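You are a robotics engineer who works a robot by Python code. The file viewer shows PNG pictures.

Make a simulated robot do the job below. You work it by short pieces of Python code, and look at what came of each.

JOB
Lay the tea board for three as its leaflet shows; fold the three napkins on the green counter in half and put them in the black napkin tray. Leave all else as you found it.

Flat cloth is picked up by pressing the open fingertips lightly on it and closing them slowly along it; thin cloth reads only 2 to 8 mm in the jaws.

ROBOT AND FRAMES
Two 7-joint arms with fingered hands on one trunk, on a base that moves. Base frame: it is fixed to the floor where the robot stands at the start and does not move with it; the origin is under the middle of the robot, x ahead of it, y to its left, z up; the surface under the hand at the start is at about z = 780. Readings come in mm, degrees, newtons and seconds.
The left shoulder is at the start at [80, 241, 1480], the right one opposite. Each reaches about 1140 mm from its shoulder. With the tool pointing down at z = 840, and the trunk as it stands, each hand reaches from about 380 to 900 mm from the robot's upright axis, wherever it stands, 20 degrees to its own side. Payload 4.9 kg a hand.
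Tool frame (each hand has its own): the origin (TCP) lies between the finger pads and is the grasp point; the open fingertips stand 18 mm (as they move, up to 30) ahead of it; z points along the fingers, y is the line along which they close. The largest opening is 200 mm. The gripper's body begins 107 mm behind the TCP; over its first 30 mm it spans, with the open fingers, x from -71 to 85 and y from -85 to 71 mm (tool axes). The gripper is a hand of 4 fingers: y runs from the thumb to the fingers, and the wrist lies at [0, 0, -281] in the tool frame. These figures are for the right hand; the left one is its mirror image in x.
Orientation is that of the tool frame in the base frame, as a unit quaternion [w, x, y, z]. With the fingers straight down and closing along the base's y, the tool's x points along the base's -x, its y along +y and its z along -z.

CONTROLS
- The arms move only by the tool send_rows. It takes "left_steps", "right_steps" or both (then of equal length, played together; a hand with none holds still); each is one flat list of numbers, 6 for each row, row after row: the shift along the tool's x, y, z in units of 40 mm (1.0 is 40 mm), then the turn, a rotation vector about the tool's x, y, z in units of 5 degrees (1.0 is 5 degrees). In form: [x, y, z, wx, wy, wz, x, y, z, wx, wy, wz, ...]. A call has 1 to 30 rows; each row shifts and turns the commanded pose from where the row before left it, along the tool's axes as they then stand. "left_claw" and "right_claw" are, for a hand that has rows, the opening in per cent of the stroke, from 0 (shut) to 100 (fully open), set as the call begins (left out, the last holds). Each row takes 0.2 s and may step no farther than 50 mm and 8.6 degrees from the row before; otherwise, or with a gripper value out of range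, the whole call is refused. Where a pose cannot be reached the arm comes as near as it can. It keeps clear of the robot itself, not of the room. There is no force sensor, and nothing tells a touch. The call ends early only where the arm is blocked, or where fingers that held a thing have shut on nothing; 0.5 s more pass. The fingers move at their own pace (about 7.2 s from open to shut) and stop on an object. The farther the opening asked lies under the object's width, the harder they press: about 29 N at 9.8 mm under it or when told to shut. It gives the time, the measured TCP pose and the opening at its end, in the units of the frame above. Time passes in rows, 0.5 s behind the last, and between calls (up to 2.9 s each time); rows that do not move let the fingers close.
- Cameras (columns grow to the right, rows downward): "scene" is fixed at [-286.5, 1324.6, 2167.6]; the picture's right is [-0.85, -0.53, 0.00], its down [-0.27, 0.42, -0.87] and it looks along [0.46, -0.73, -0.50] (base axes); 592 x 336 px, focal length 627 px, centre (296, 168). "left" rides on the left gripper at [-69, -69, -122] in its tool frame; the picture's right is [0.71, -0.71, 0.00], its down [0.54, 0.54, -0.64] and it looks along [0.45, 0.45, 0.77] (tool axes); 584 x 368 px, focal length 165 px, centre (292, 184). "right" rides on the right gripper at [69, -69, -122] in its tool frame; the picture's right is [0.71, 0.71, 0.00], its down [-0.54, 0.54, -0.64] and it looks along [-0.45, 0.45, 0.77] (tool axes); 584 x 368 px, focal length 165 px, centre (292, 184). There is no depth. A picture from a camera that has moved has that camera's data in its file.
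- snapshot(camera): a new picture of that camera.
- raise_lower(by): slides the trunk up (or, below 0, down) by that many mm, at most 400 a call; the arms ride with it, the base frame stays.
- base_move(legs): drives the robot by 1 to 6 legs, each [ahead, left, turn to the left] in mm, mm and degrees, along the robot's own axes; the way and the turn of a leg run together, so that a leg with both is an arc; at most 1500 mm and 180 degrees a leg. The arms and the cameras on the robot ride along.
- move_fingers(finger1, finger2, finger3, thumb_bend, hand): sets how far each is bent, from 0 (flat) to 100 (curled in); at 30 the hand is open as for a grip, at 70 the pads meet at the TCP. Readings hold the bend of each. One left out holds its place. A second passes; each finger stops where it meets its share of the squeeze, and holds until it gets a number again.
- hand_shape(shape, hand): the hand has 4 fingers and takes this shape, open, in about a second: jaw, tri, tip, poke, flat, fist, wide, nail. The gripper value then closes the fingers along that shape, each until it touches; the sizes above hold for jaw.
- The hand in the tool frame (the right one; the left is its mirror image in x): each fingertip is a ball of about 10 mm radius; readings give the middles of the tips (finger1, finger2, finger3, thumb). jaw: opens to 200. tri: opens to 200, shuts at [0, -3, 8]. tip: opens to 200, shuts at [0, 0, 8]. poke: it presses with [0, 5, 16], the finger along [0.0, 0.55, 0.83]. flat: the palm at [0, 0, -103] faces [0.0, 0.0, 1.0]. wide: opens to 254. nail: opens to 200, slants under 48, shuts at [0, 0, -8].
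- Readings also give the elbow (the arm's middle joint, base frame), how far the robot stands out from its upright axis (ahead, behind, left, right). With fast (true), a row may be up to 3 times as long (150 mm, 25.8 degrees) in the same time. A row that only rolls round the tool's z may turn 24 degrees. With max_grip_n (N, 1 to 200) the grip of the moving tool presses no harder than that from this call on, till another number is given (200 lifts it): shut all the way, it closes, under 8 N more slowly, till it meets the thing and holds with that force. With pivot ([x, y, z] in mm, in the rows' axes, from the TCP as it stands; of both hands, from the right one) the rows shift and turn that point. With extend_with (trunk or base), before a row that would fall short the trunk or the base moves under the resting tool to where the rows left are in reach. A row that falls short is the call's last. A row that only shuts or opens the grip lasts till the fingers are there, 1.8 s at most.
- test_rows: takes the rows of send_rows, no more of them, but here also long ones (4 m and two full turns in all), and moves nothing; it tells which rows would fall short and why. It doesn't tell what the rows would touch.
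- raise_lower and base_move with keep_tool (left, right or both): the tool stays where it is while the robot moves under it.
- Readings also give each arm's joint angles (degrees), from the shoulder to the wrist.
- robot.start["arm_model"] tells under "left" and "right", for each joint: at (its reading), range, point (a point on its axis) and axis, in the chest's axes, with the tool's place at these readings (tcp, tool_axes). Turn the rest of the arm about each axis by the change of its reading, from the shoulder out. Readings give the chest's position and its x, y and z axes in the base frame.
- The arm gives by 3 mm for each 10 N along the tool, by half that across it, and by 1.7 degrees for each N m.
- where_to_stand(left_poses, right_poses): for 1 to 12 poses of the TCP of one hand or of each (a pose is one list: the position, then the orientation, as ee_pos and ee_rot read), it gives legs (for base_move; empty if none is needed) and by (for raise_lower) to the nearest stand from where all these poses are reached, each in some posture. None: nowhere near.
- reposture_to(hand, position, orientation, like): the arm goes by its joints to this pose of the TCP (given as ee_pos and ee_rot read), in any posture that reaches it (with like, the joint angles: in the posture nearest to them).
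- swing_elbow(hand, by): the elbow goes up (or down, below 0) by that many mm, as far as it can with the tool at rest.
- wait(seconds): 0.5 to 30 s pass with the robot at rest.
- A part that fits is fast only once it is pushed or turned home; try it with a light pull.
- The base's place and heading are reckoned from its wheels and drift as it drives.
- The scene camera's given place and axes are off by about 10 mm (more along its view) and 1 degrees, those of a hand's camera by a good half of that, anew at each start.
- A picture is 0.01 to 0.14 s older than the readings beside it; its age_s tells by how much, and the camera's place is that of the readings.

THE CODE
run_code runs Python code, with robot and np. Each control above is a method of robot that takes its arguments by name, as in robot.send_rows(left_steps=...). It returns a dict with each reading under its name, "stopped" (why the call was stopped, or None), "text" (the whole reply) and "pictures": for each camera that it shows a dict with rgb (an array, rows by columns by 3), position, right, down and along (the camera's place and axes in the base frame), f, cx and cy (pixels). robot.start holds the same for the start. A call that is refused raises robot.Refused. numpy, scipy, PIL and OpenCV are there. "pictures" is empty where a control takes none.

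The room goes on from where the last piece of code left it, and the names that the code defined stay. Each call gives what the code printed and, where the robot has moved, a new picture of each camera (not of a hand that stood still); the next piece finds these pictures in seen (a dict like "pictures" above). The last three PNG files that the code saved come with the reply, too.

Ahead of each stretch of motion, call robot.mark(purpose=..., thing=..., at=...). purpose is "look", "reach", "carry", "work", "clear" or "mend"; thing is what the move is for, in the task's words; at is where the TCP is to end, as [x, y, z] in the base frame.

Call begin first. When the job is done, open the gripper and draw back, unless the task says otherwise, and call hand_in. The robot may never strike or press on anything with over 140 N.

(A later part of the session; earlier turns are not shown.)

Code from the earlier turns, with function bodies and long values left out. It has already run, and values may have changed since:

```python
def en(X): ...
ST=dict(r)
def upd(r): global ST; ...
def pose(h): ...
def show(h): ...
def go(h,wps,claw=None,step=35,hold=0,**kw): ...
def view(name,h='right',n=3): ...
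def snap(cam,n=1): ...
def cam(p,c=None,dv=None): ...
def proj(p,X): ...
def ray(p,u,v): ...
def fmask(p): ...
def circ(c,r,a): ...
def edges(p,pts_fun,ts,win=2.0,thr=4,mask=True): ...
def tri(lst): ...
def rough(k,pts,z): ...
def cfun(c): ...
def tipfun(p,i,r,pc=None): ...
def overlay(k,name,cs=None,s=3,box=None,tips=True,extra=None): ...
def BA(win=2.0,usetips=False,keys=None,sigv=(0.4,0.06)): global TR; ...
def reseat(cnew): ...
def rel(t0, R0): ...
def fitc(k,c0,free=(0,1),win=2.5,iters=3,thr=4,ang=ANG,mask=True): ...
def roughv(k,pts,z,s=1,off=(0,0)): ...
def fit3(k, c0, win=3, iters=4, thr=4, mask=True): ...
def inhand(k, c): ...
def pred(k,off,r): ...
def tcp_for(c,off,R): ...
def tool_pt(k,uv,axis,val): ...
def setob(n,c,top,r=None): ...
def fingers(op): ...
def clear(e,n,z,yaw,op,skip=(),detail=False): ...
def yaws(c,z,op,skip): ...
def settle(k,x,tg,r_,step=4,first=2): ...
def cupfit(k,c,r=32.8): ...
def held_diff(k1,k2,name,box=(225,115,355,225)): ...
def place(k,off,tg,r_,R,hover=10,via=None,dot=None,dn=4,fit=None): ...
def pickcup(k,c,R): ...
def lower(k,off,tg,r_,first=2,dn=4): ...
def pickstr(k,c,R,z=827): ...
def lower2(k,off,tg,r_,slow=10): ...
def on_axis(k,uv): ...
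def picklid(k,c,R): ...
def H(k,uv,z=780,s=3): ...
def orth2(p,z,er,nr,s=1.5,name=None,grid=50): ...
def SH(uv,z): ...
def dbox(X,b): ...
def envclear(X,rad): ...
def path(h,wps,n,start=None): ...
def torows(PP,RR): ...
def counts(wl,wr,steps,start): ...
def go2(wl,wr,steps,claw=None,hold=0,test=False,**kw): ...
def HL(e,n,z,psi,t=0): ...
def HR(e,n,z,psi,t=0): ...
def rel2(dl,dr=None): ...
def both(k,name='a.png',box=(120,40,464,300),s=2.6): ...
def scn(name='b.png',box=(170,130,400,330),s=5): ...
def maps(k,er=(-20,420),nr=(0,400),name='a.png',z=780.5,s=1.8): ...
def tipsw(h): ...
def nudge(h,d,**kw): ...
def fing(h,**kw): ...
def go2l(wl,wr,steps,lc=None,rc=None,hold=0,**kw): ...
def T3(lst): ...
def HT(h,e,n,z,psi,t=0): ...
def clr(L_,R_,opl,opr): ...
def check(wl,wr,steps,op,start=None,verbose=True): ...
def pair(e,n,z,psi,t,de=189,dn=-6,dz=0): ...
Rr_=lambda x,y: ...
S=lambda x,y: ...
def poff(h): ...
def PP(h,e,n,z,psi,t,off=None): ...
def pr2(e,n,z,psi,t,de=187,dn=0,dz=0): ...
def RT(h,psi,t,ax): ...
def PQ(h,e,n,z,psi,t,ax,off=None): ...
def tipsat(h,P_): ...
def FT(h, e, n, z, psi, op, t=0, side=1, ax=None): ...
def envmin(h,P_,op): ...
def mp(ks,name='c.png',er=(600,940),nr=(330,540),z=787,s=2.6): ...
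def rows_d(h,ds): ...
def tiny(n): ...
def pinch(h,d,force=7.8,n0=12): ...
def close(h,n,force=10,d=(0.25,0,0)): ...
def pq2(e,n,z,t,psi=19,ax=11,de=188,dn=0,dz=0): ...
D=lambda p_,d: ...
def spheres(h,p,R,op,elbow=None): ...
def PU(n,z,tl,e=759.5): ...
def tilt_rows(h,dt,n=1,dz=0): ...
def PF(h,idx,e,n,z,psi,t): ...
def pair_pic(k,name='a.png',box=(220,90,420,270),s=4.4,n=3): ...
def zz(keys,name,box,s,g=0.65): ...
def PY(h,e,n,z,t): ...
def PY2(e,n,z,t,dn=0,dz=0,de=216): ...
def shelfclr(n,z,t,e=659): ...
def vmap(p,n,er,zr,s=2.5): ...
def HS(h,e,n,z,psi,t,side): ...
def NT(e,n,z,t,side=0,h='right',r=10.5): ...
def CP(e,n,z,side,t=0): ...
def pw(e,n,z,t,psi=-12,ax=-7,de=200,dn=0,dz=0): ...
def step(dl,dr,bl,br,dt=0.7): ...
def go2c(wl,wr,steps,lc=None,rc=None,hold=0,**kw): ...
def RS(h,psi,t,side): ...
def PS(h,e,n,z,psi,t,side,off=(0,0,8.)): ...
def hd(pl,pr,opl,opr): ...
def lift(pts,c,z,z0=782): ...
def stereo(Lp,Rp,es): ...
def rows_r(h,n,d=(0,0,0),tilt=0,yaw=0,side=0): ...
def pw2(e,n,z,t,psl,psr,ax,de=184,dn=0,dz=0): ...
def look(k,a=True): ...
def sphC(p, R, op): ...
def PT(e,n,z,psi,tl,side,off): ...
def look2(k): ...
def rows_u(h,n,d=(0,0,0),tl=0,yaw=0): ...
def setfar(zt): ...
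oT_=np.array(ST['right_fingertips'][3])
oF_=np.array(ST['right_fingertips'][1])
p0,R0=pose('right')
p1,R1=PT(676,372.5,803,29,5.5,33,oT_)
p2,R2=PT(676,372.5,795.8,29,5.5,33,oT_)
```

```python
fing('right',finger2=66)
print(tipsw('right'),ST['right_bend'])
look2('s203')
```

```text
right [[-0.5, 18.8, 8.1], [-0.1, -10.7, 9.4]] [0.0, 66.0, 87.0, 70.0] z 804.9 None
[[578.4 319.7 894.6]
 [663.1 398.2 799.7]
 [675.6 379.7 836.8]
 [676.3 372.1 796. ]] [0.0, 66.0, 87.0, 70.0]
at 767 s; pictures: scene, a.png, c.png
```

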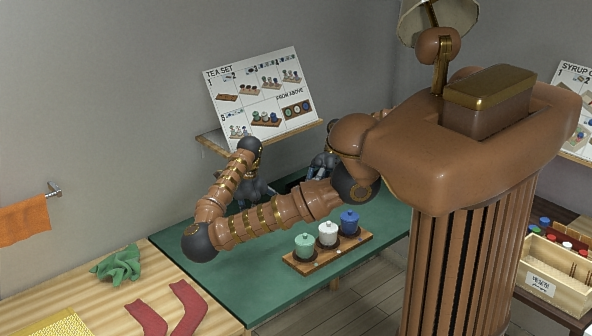

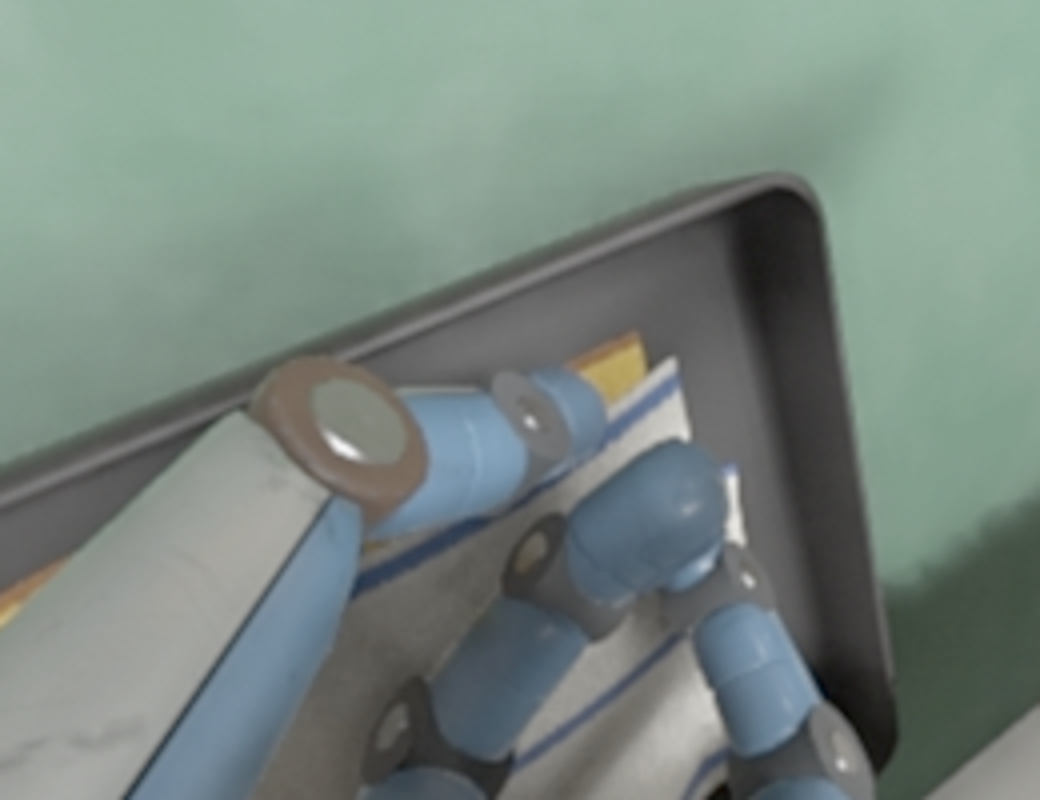

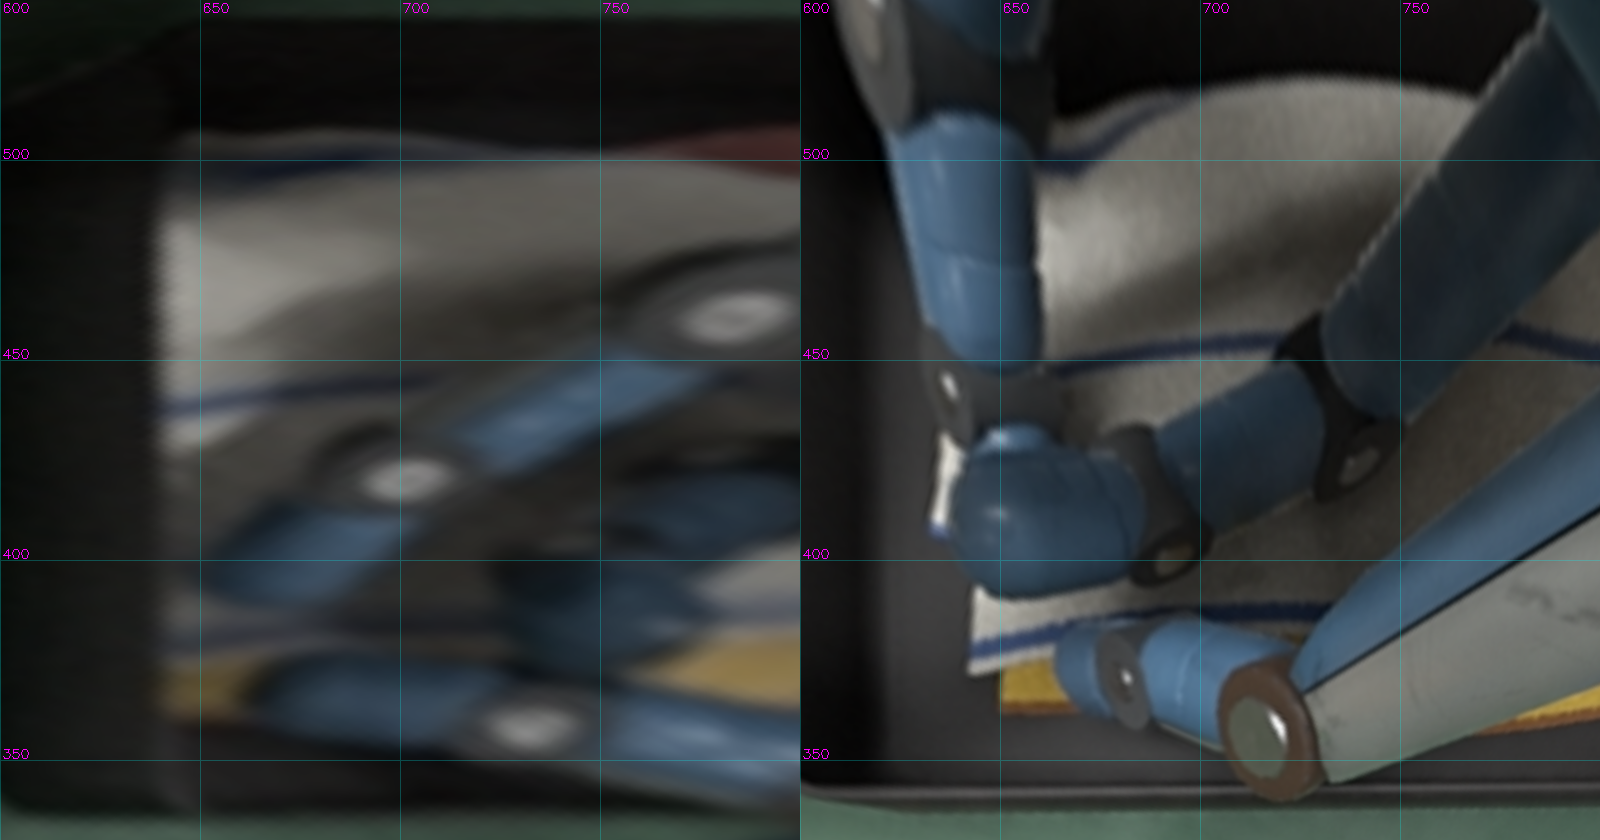

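```python
fing('right',finger2=70)
pv=[float(x) for x in ST['right_fingertips'][3]]
r=upd(robot.send_rows(right_steps=rows_u('right',2,(0,0,0),tl=-4.5),pivot=pv))
print(tipsw('right'),ST['right_bend'],ST['stopped']); show('right')
look2('s204')
```

```text
right [[0.2, 10.7, 6.9], [-0.1, -10.7, 9.4]] [0.0, 70.0, 87.0, 70.0] z 805.2 None
[[573.9 327.3 893.8]
 [666.3 389.3 797.5]
 [673.3 383.1 835.5]
 [675.7 375.9 797.4]] [0.0, 70.0, 87.0, 69.0] None
right t 769.6 enz [674.8 384.3 803.5] yaw -60.7 zaxis [-0.487, -0.248, -0.838] open 132.6 q [42.8, 72.9, -107.1, 62.6, 116.5, -72.5, -17.1] stopped None
at 770 s; pictures: scene, right, a.png, c.png
```

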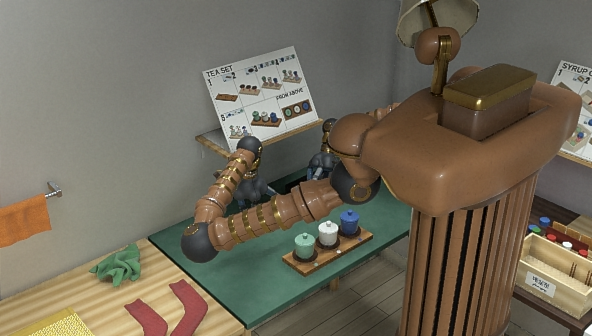

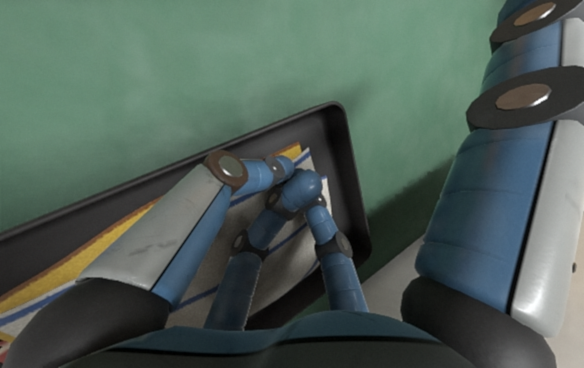

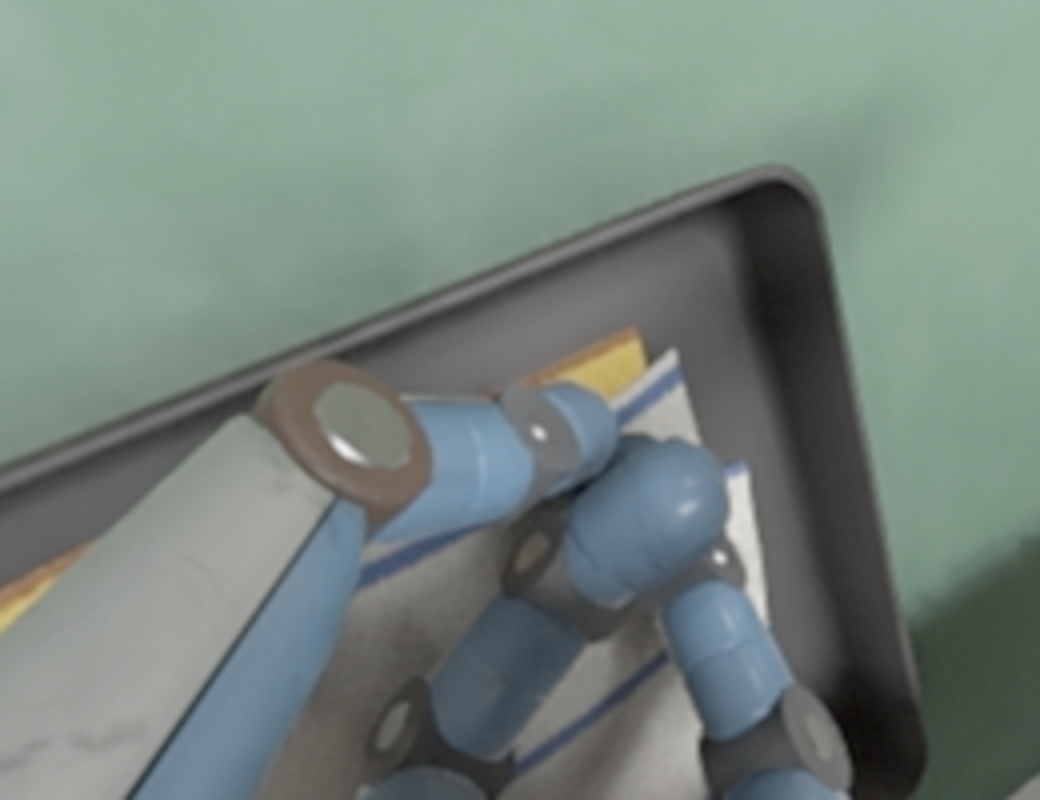

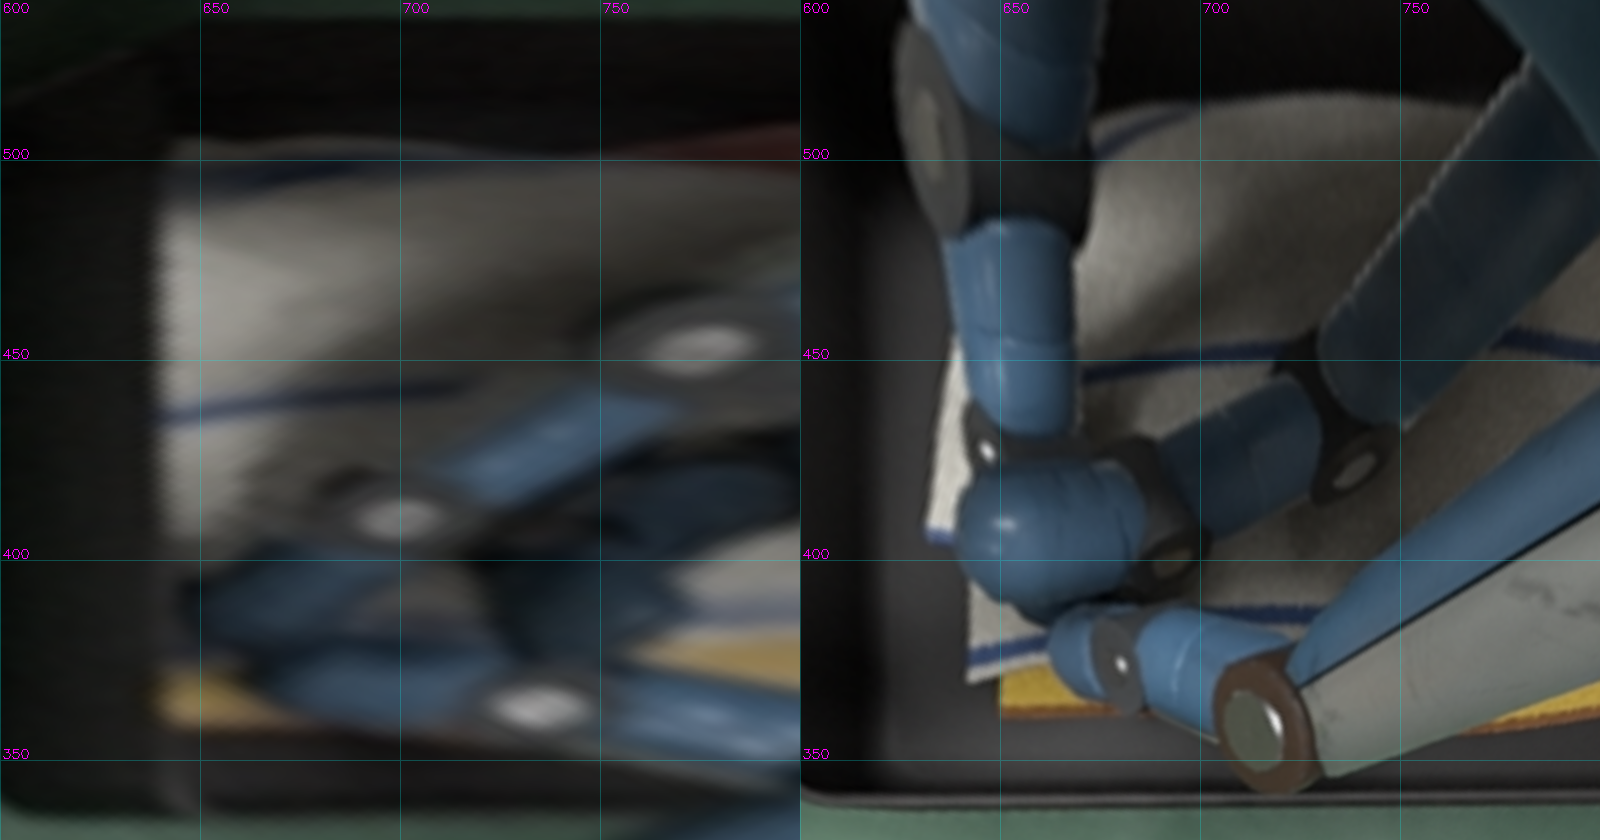

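```python
fing('right',thumb_bend=68)
print(tipsw('right'))
look2('s205')
```

```text
right [[0.9, 8.4, 7.9], [-0.5, -15.4, 8.1]] [0.0, 70.0, 87.0, 68.0] z 804.0 None
[[574.  327.  894. ]
 [666.4 389.5 798. ]
 [673.3 383.1 836. ]
 [678.8 369.1 796.6]]
at 771 s; pictures: scene, a.png, c.png
```

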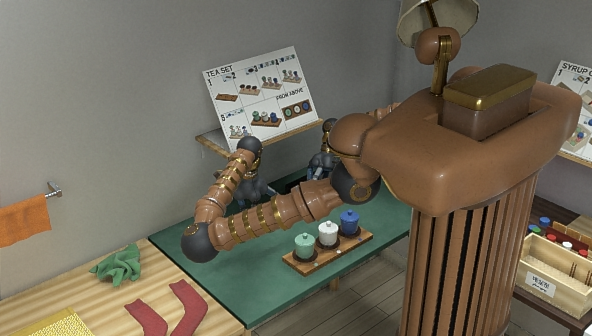

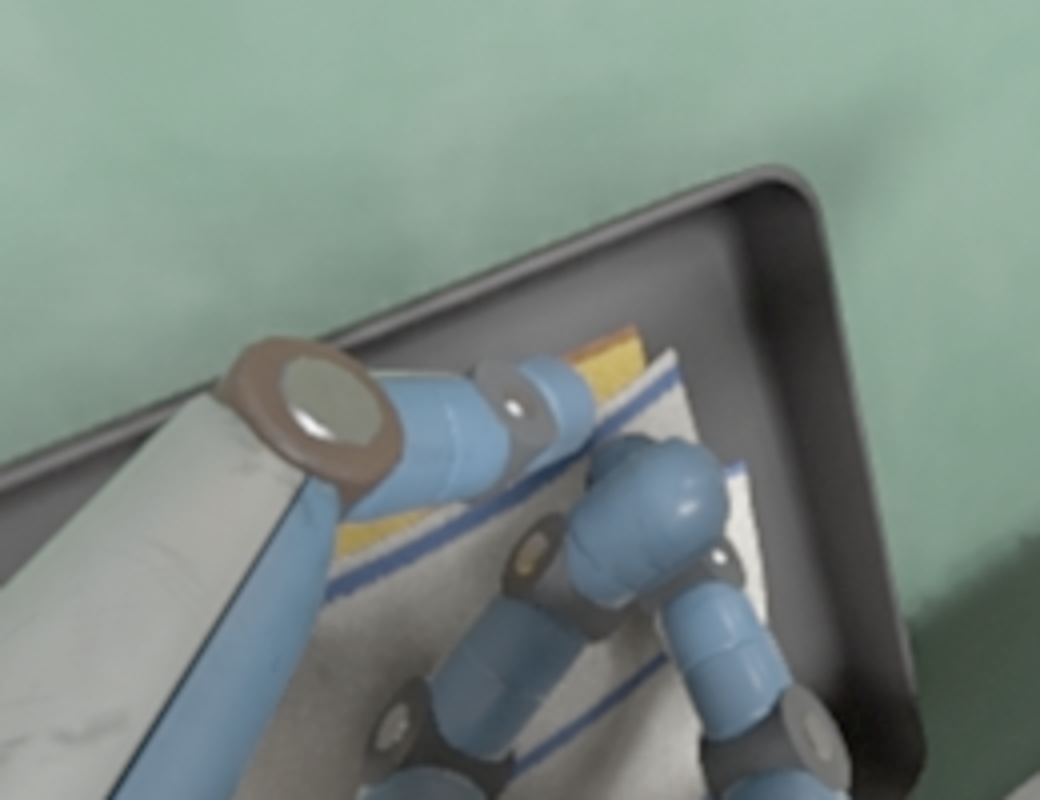

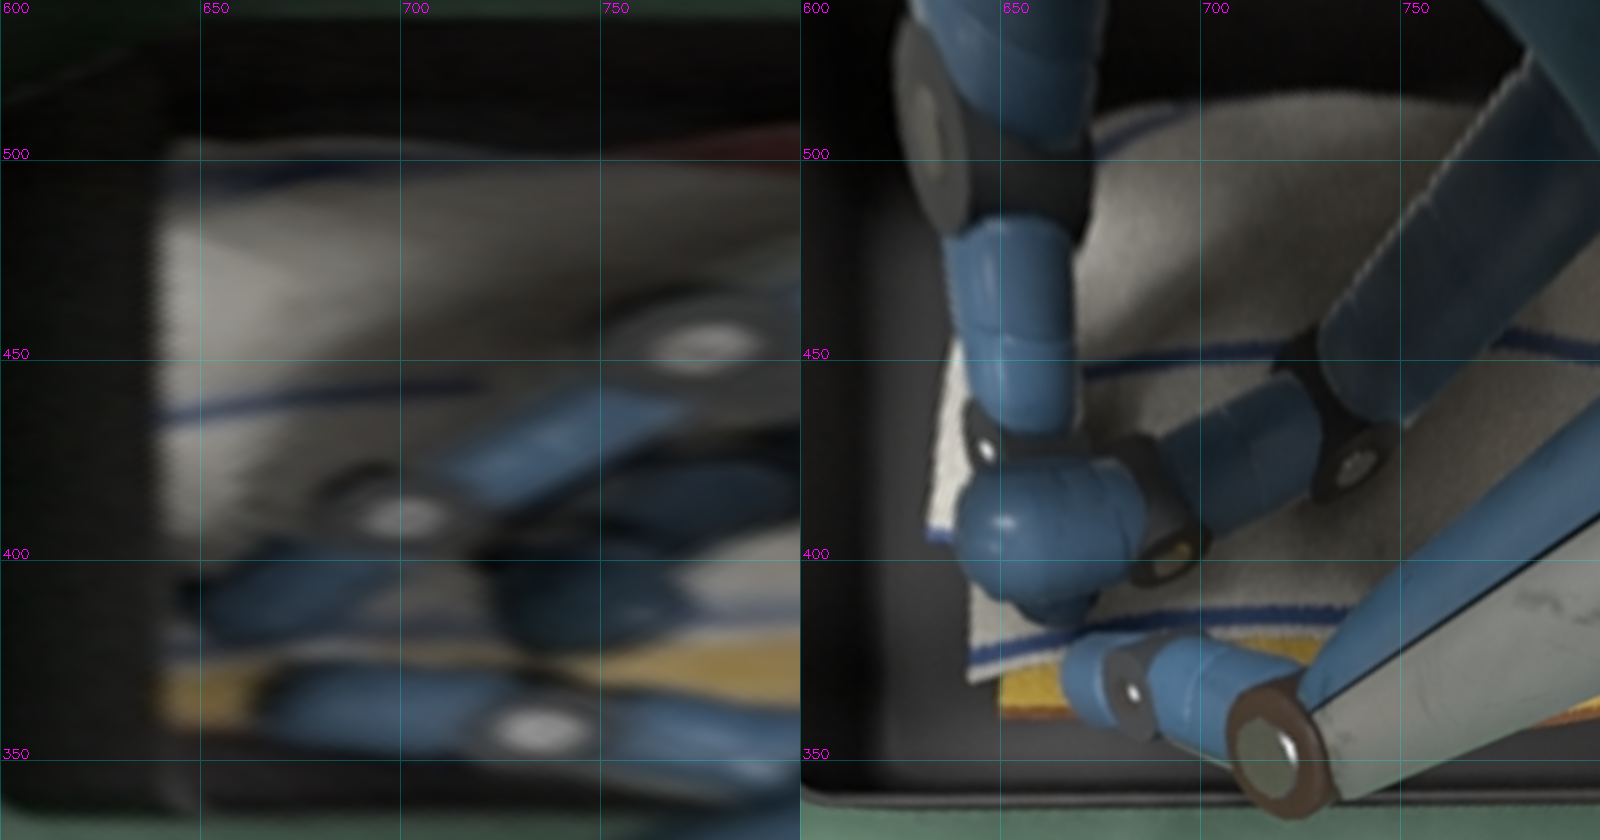

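```python
fing('right',finger2=66)
print(tipsw('right'))
look2('s206')
```

```text
right [[0.2, 19.2, 8.0], [0.2, -14.0, 9.0]] [0.0, 67.0, 87.0, 69.0] z 804.3 None
[[574.4 326.9 894.5]
 [662.1 398.6 798. ]
 [673.8 382.6 836.3]
 [677.6 369.2 796.6]]
at 772 s; pictures: scene, a.png, c.png
```

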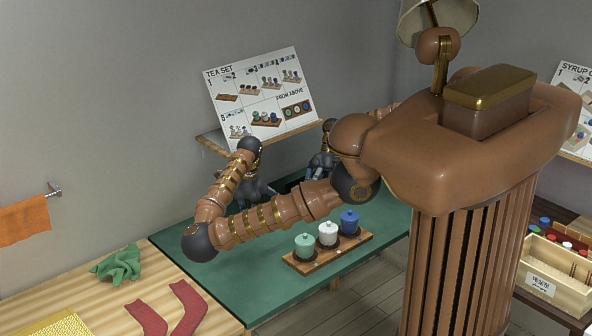

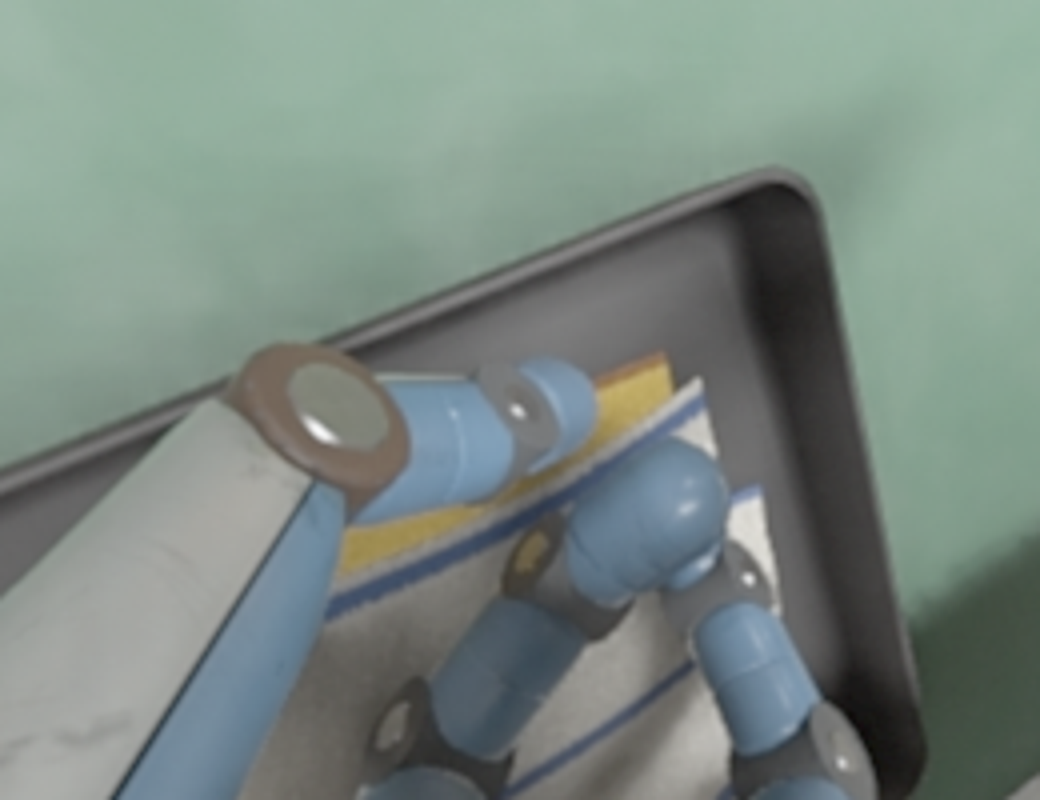

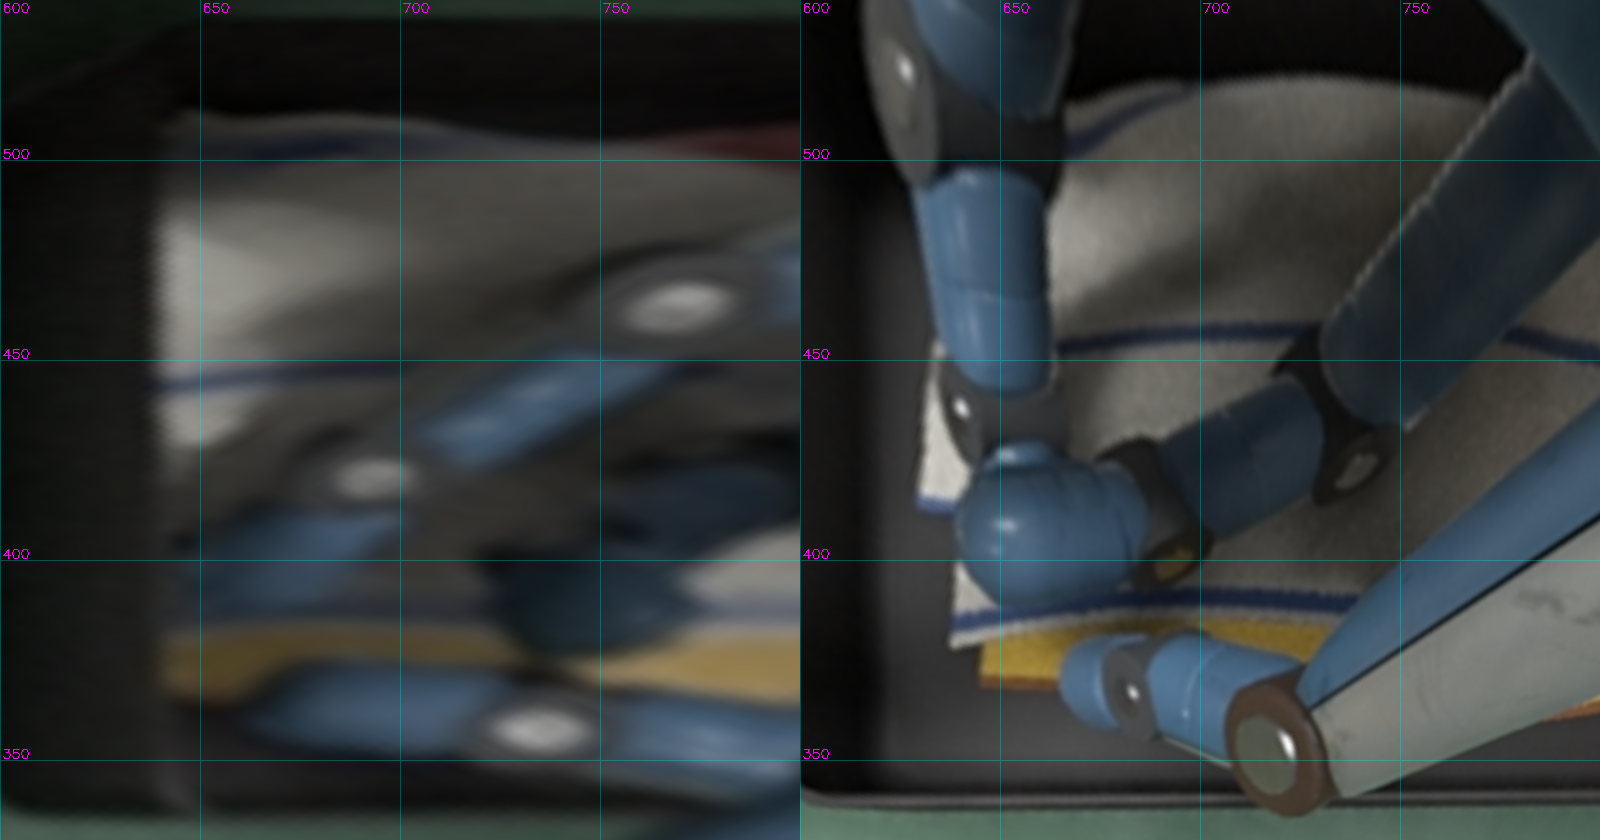

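```python
upd(robot.send_rows(right_steps=rows_d('right',[(0,0,4),(0,3,4)])))
print('air',ST['right_fingertips'],ST['right_bend'])
fing('right',finger2=69.5,thumb_bend=69)
oT_=np.array(ST['right_fingertips'][3]); oF_=np.array(ST['right_fingertips'][1]); print(oT_,oF_)
for psi in (29,33):
  for tl in (7,9):
    p,R=PT(678,376,795.5,psi,tl,33,oT_)
    print(psi,tl,'far',en(p+R@oF_),{k:round(float(v),1) for k,v in envclear(*sphC(p,R,4)).items() if v<15})
print(tipsw('right'))
look2('s207')
```

```text
air [[146.4, 0.0, -12.4], [0.2, 19.8, 7.7], [19.1, 0.2, -25.8], [0.2, -14.7, 8.1]] [0.0, 66.0, 87.0, 68.0]
right [[0.3, 11.7, 7.6], [0.0, -11.6, 7.8]] [0.0, 69.0, 87.0, 69.0] z 810.8 None
[  0.  -11.6   7.8] [ 0.3 11.7  7.6]
29 7 far [666.7 396.1 798.7] {'trN': 1.8}
29 9 far [666.7 396.  799.5] {'trN': 0.6}
33 7 far [665.3 395.3 798.7] {'trN': 3.6}
33 9 far [665.4 395.2 799.5] {'trN': 2.5}
[[574.  329.5 900.8]
 [665.3 395.2 804.8]
 [673.3 385.6 842.8]
 [676.7 374.8 804. ]]
at 774 s; pictures: scene, right, a.png, c.png
```

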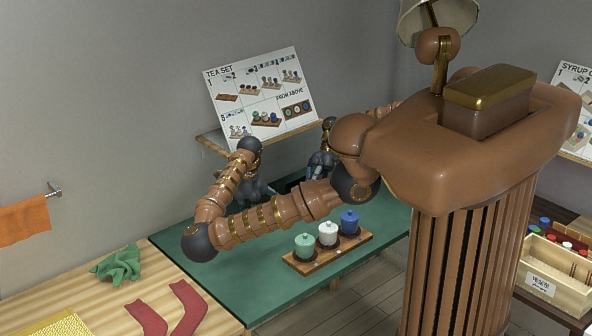

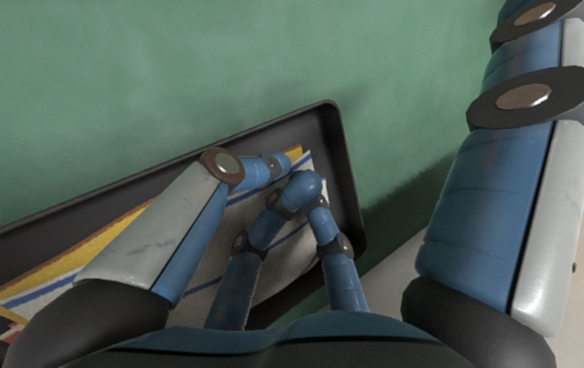

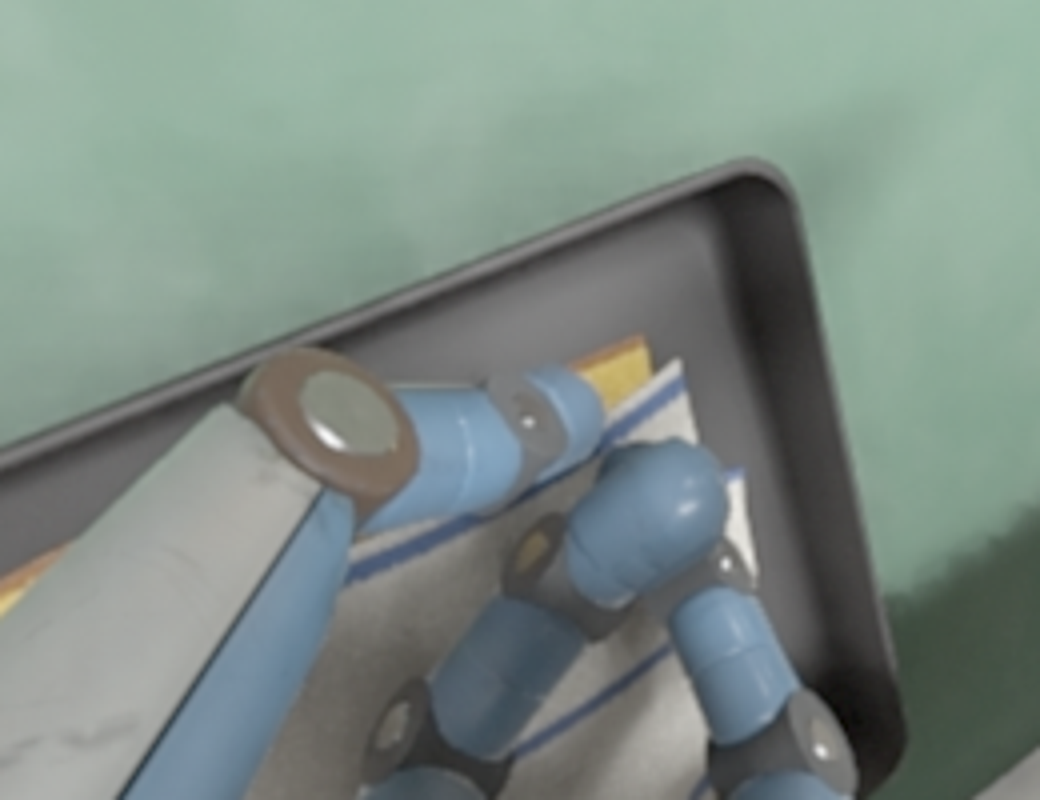

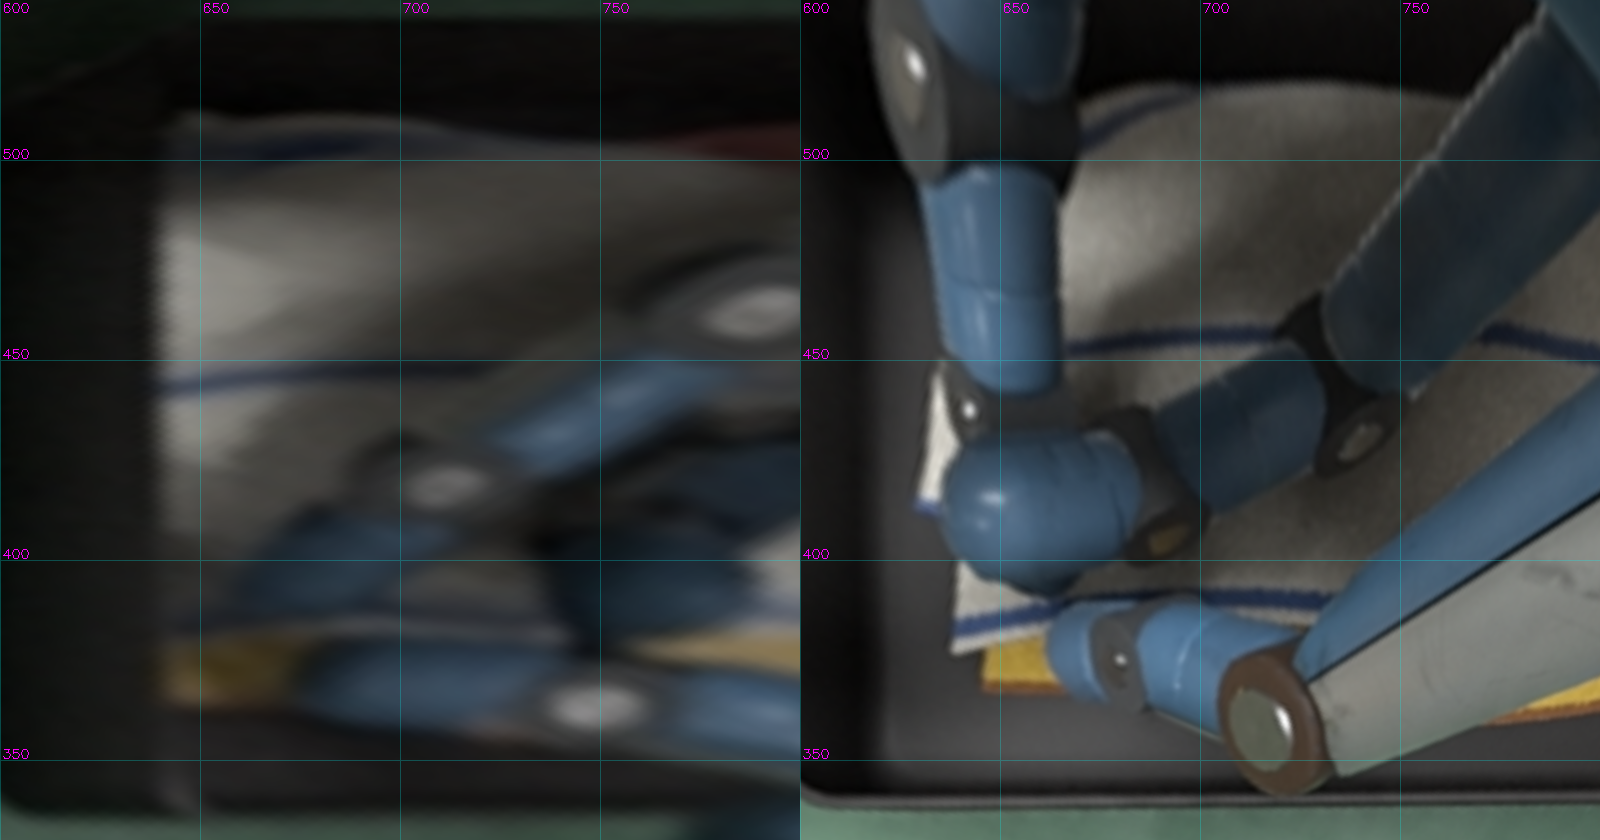

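```python
p1,R1=PT(678,375.2,800,32,5.5,33,oT_); p2,R2=PT(678,375.2,793.6,32,5.5,33,oT_)
go('right',[(p1,R1,5),(p2,R2,3)])
print('cmd',en(p2),tipsw('right'),ST['right_bend'],ST['right_fingertips'])
look2('s208')
```

```text
right t 774.9 enz [676.4 387.  804.2] yaw -54.5 zaxis [-0.508, -0.221, -0.833] open 133.0 q [43.9, 72.5, -106.7, 63.2, 116.7, -71.1, -22.6] stopped None
cmd [675.8 386.7 801.2] [[582.8 318.5 894.4]
 [666.2 395.  799.2]
 [676.4 383.6 836.1]
 [678.2 375.7 796.9]] [0.0, 69.0, 87.0, 69.0] [[146.4, 0.0, -12.4], [0.3, 11.7, 7.6], [19.1, 0.2, -25.8], [0.3, -11.1, 7.7]]
at 775 s; pictures: scene, right, a.png, c.png
```

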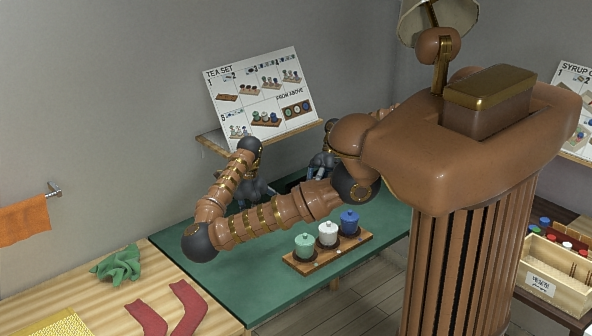

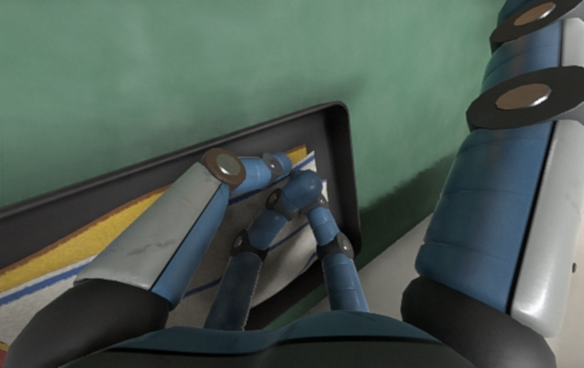

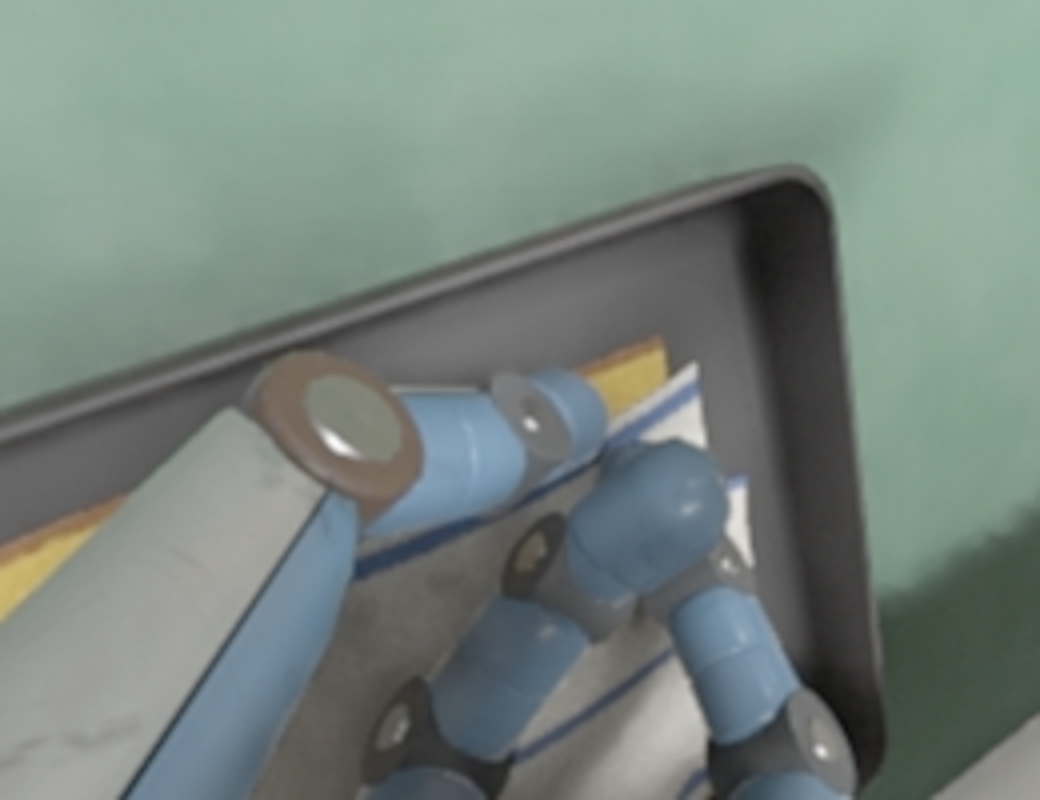

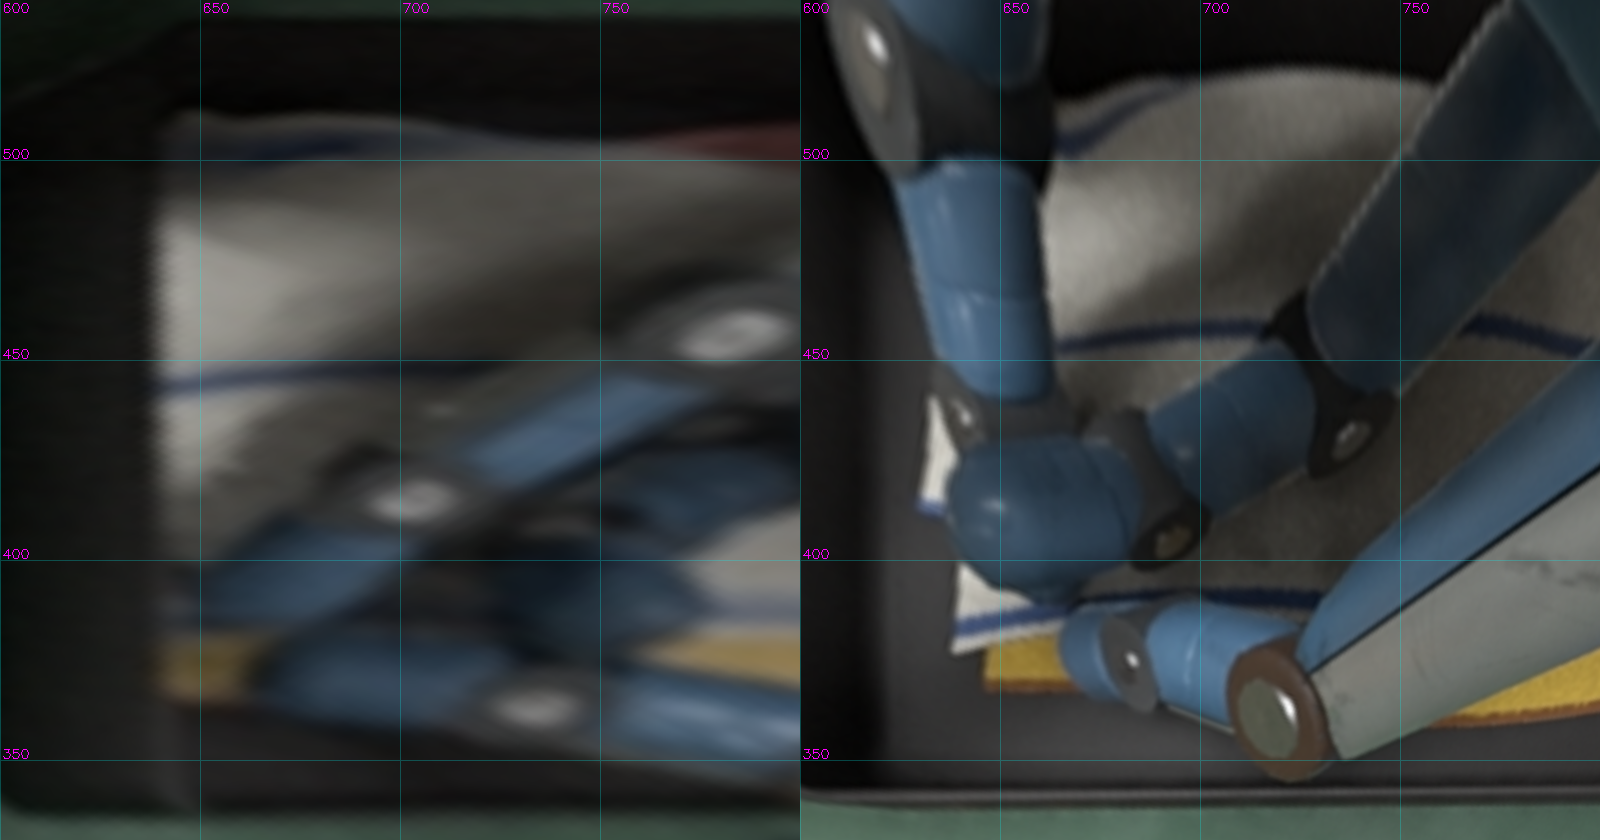

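```python
pv=[float(x) for x in ST['right_fingertips'][3]]
r=upd(robot.send_rows(right_steps=rows_u('right',1,(0,0,0),tl=-2.3),pivot=pv))
print(tipsw('right')[[1,3]],ST['right_bend'],ST['right_ee_pos'][2])
fing('right',finger2=66.5)
print(tipsw('right')[[1,3]])
look2('s209')
```

```text
[[664.8 396.3 798.3]
 [678.4 374.6 796.3]] [0.0, 69.0, 87.0, 68.0] 803.8
right [[0.9, 19.0, 7.6], [-0.1, -13.7, 7.3]] [0.0, 67.0, 87.0, 68.0] z 803.6 None
[[661.1 402.1 798.9]
 [679.4 375.  796.7]]
at 777 s; pictures: scene, a.png, c.png
```

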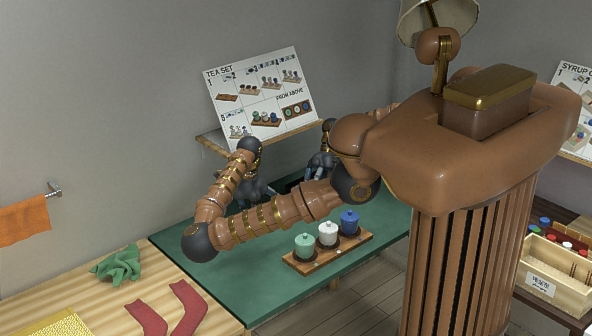

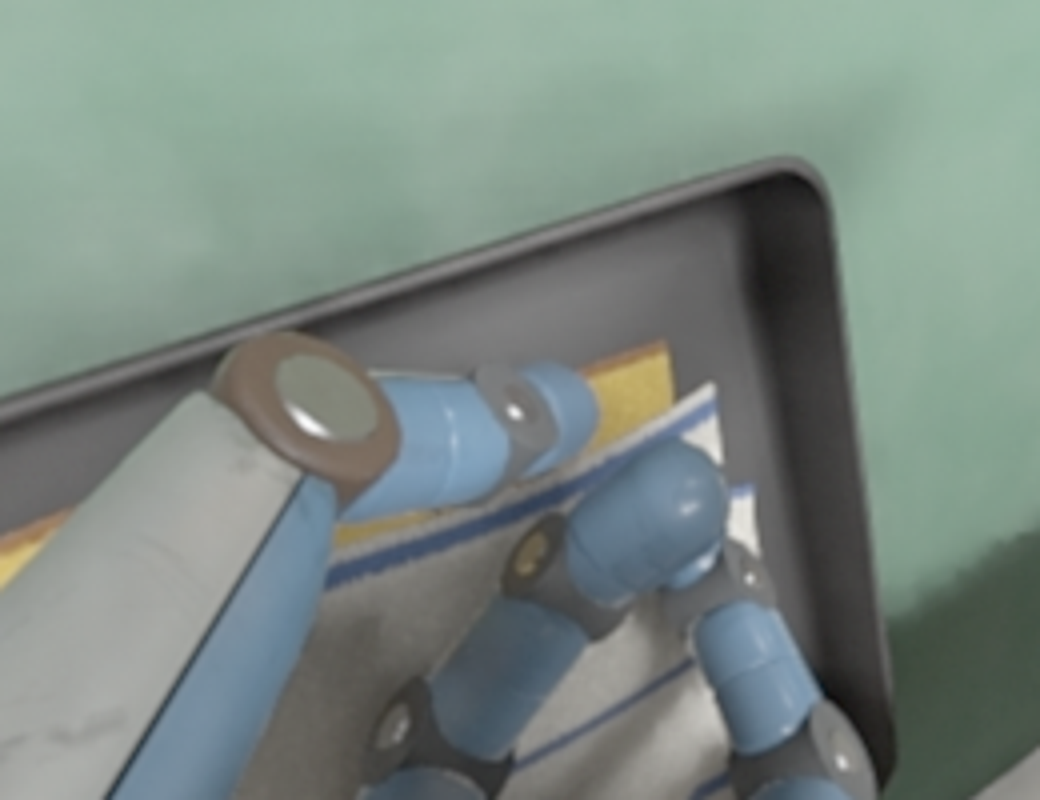

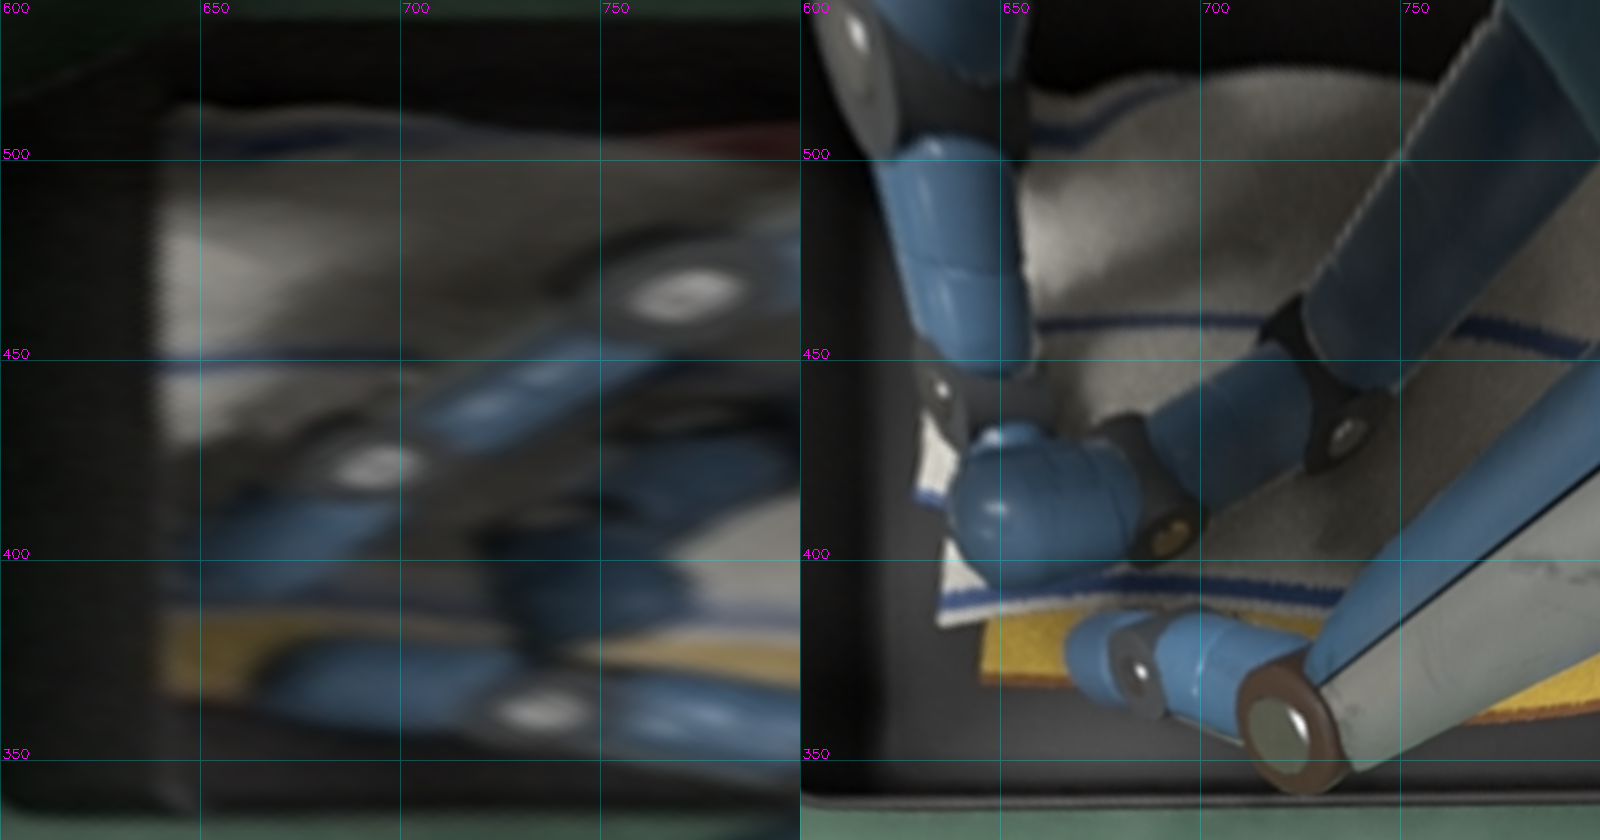

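```python
fing('right',finger2=63.5)
print(tipsw('right')[[1,3]])
look2('s210')
```

```text
right [[0.4, 27.2, 7.7], [-0.1, -16.5, 8.8]] [0.0, 63.0, 87.0, 69.0] z 805.1 None
[[657.  409.5 800.4]
 [680.  372.5 796.8]]
at 778 s; pictures: scene, a.png, c.png
```

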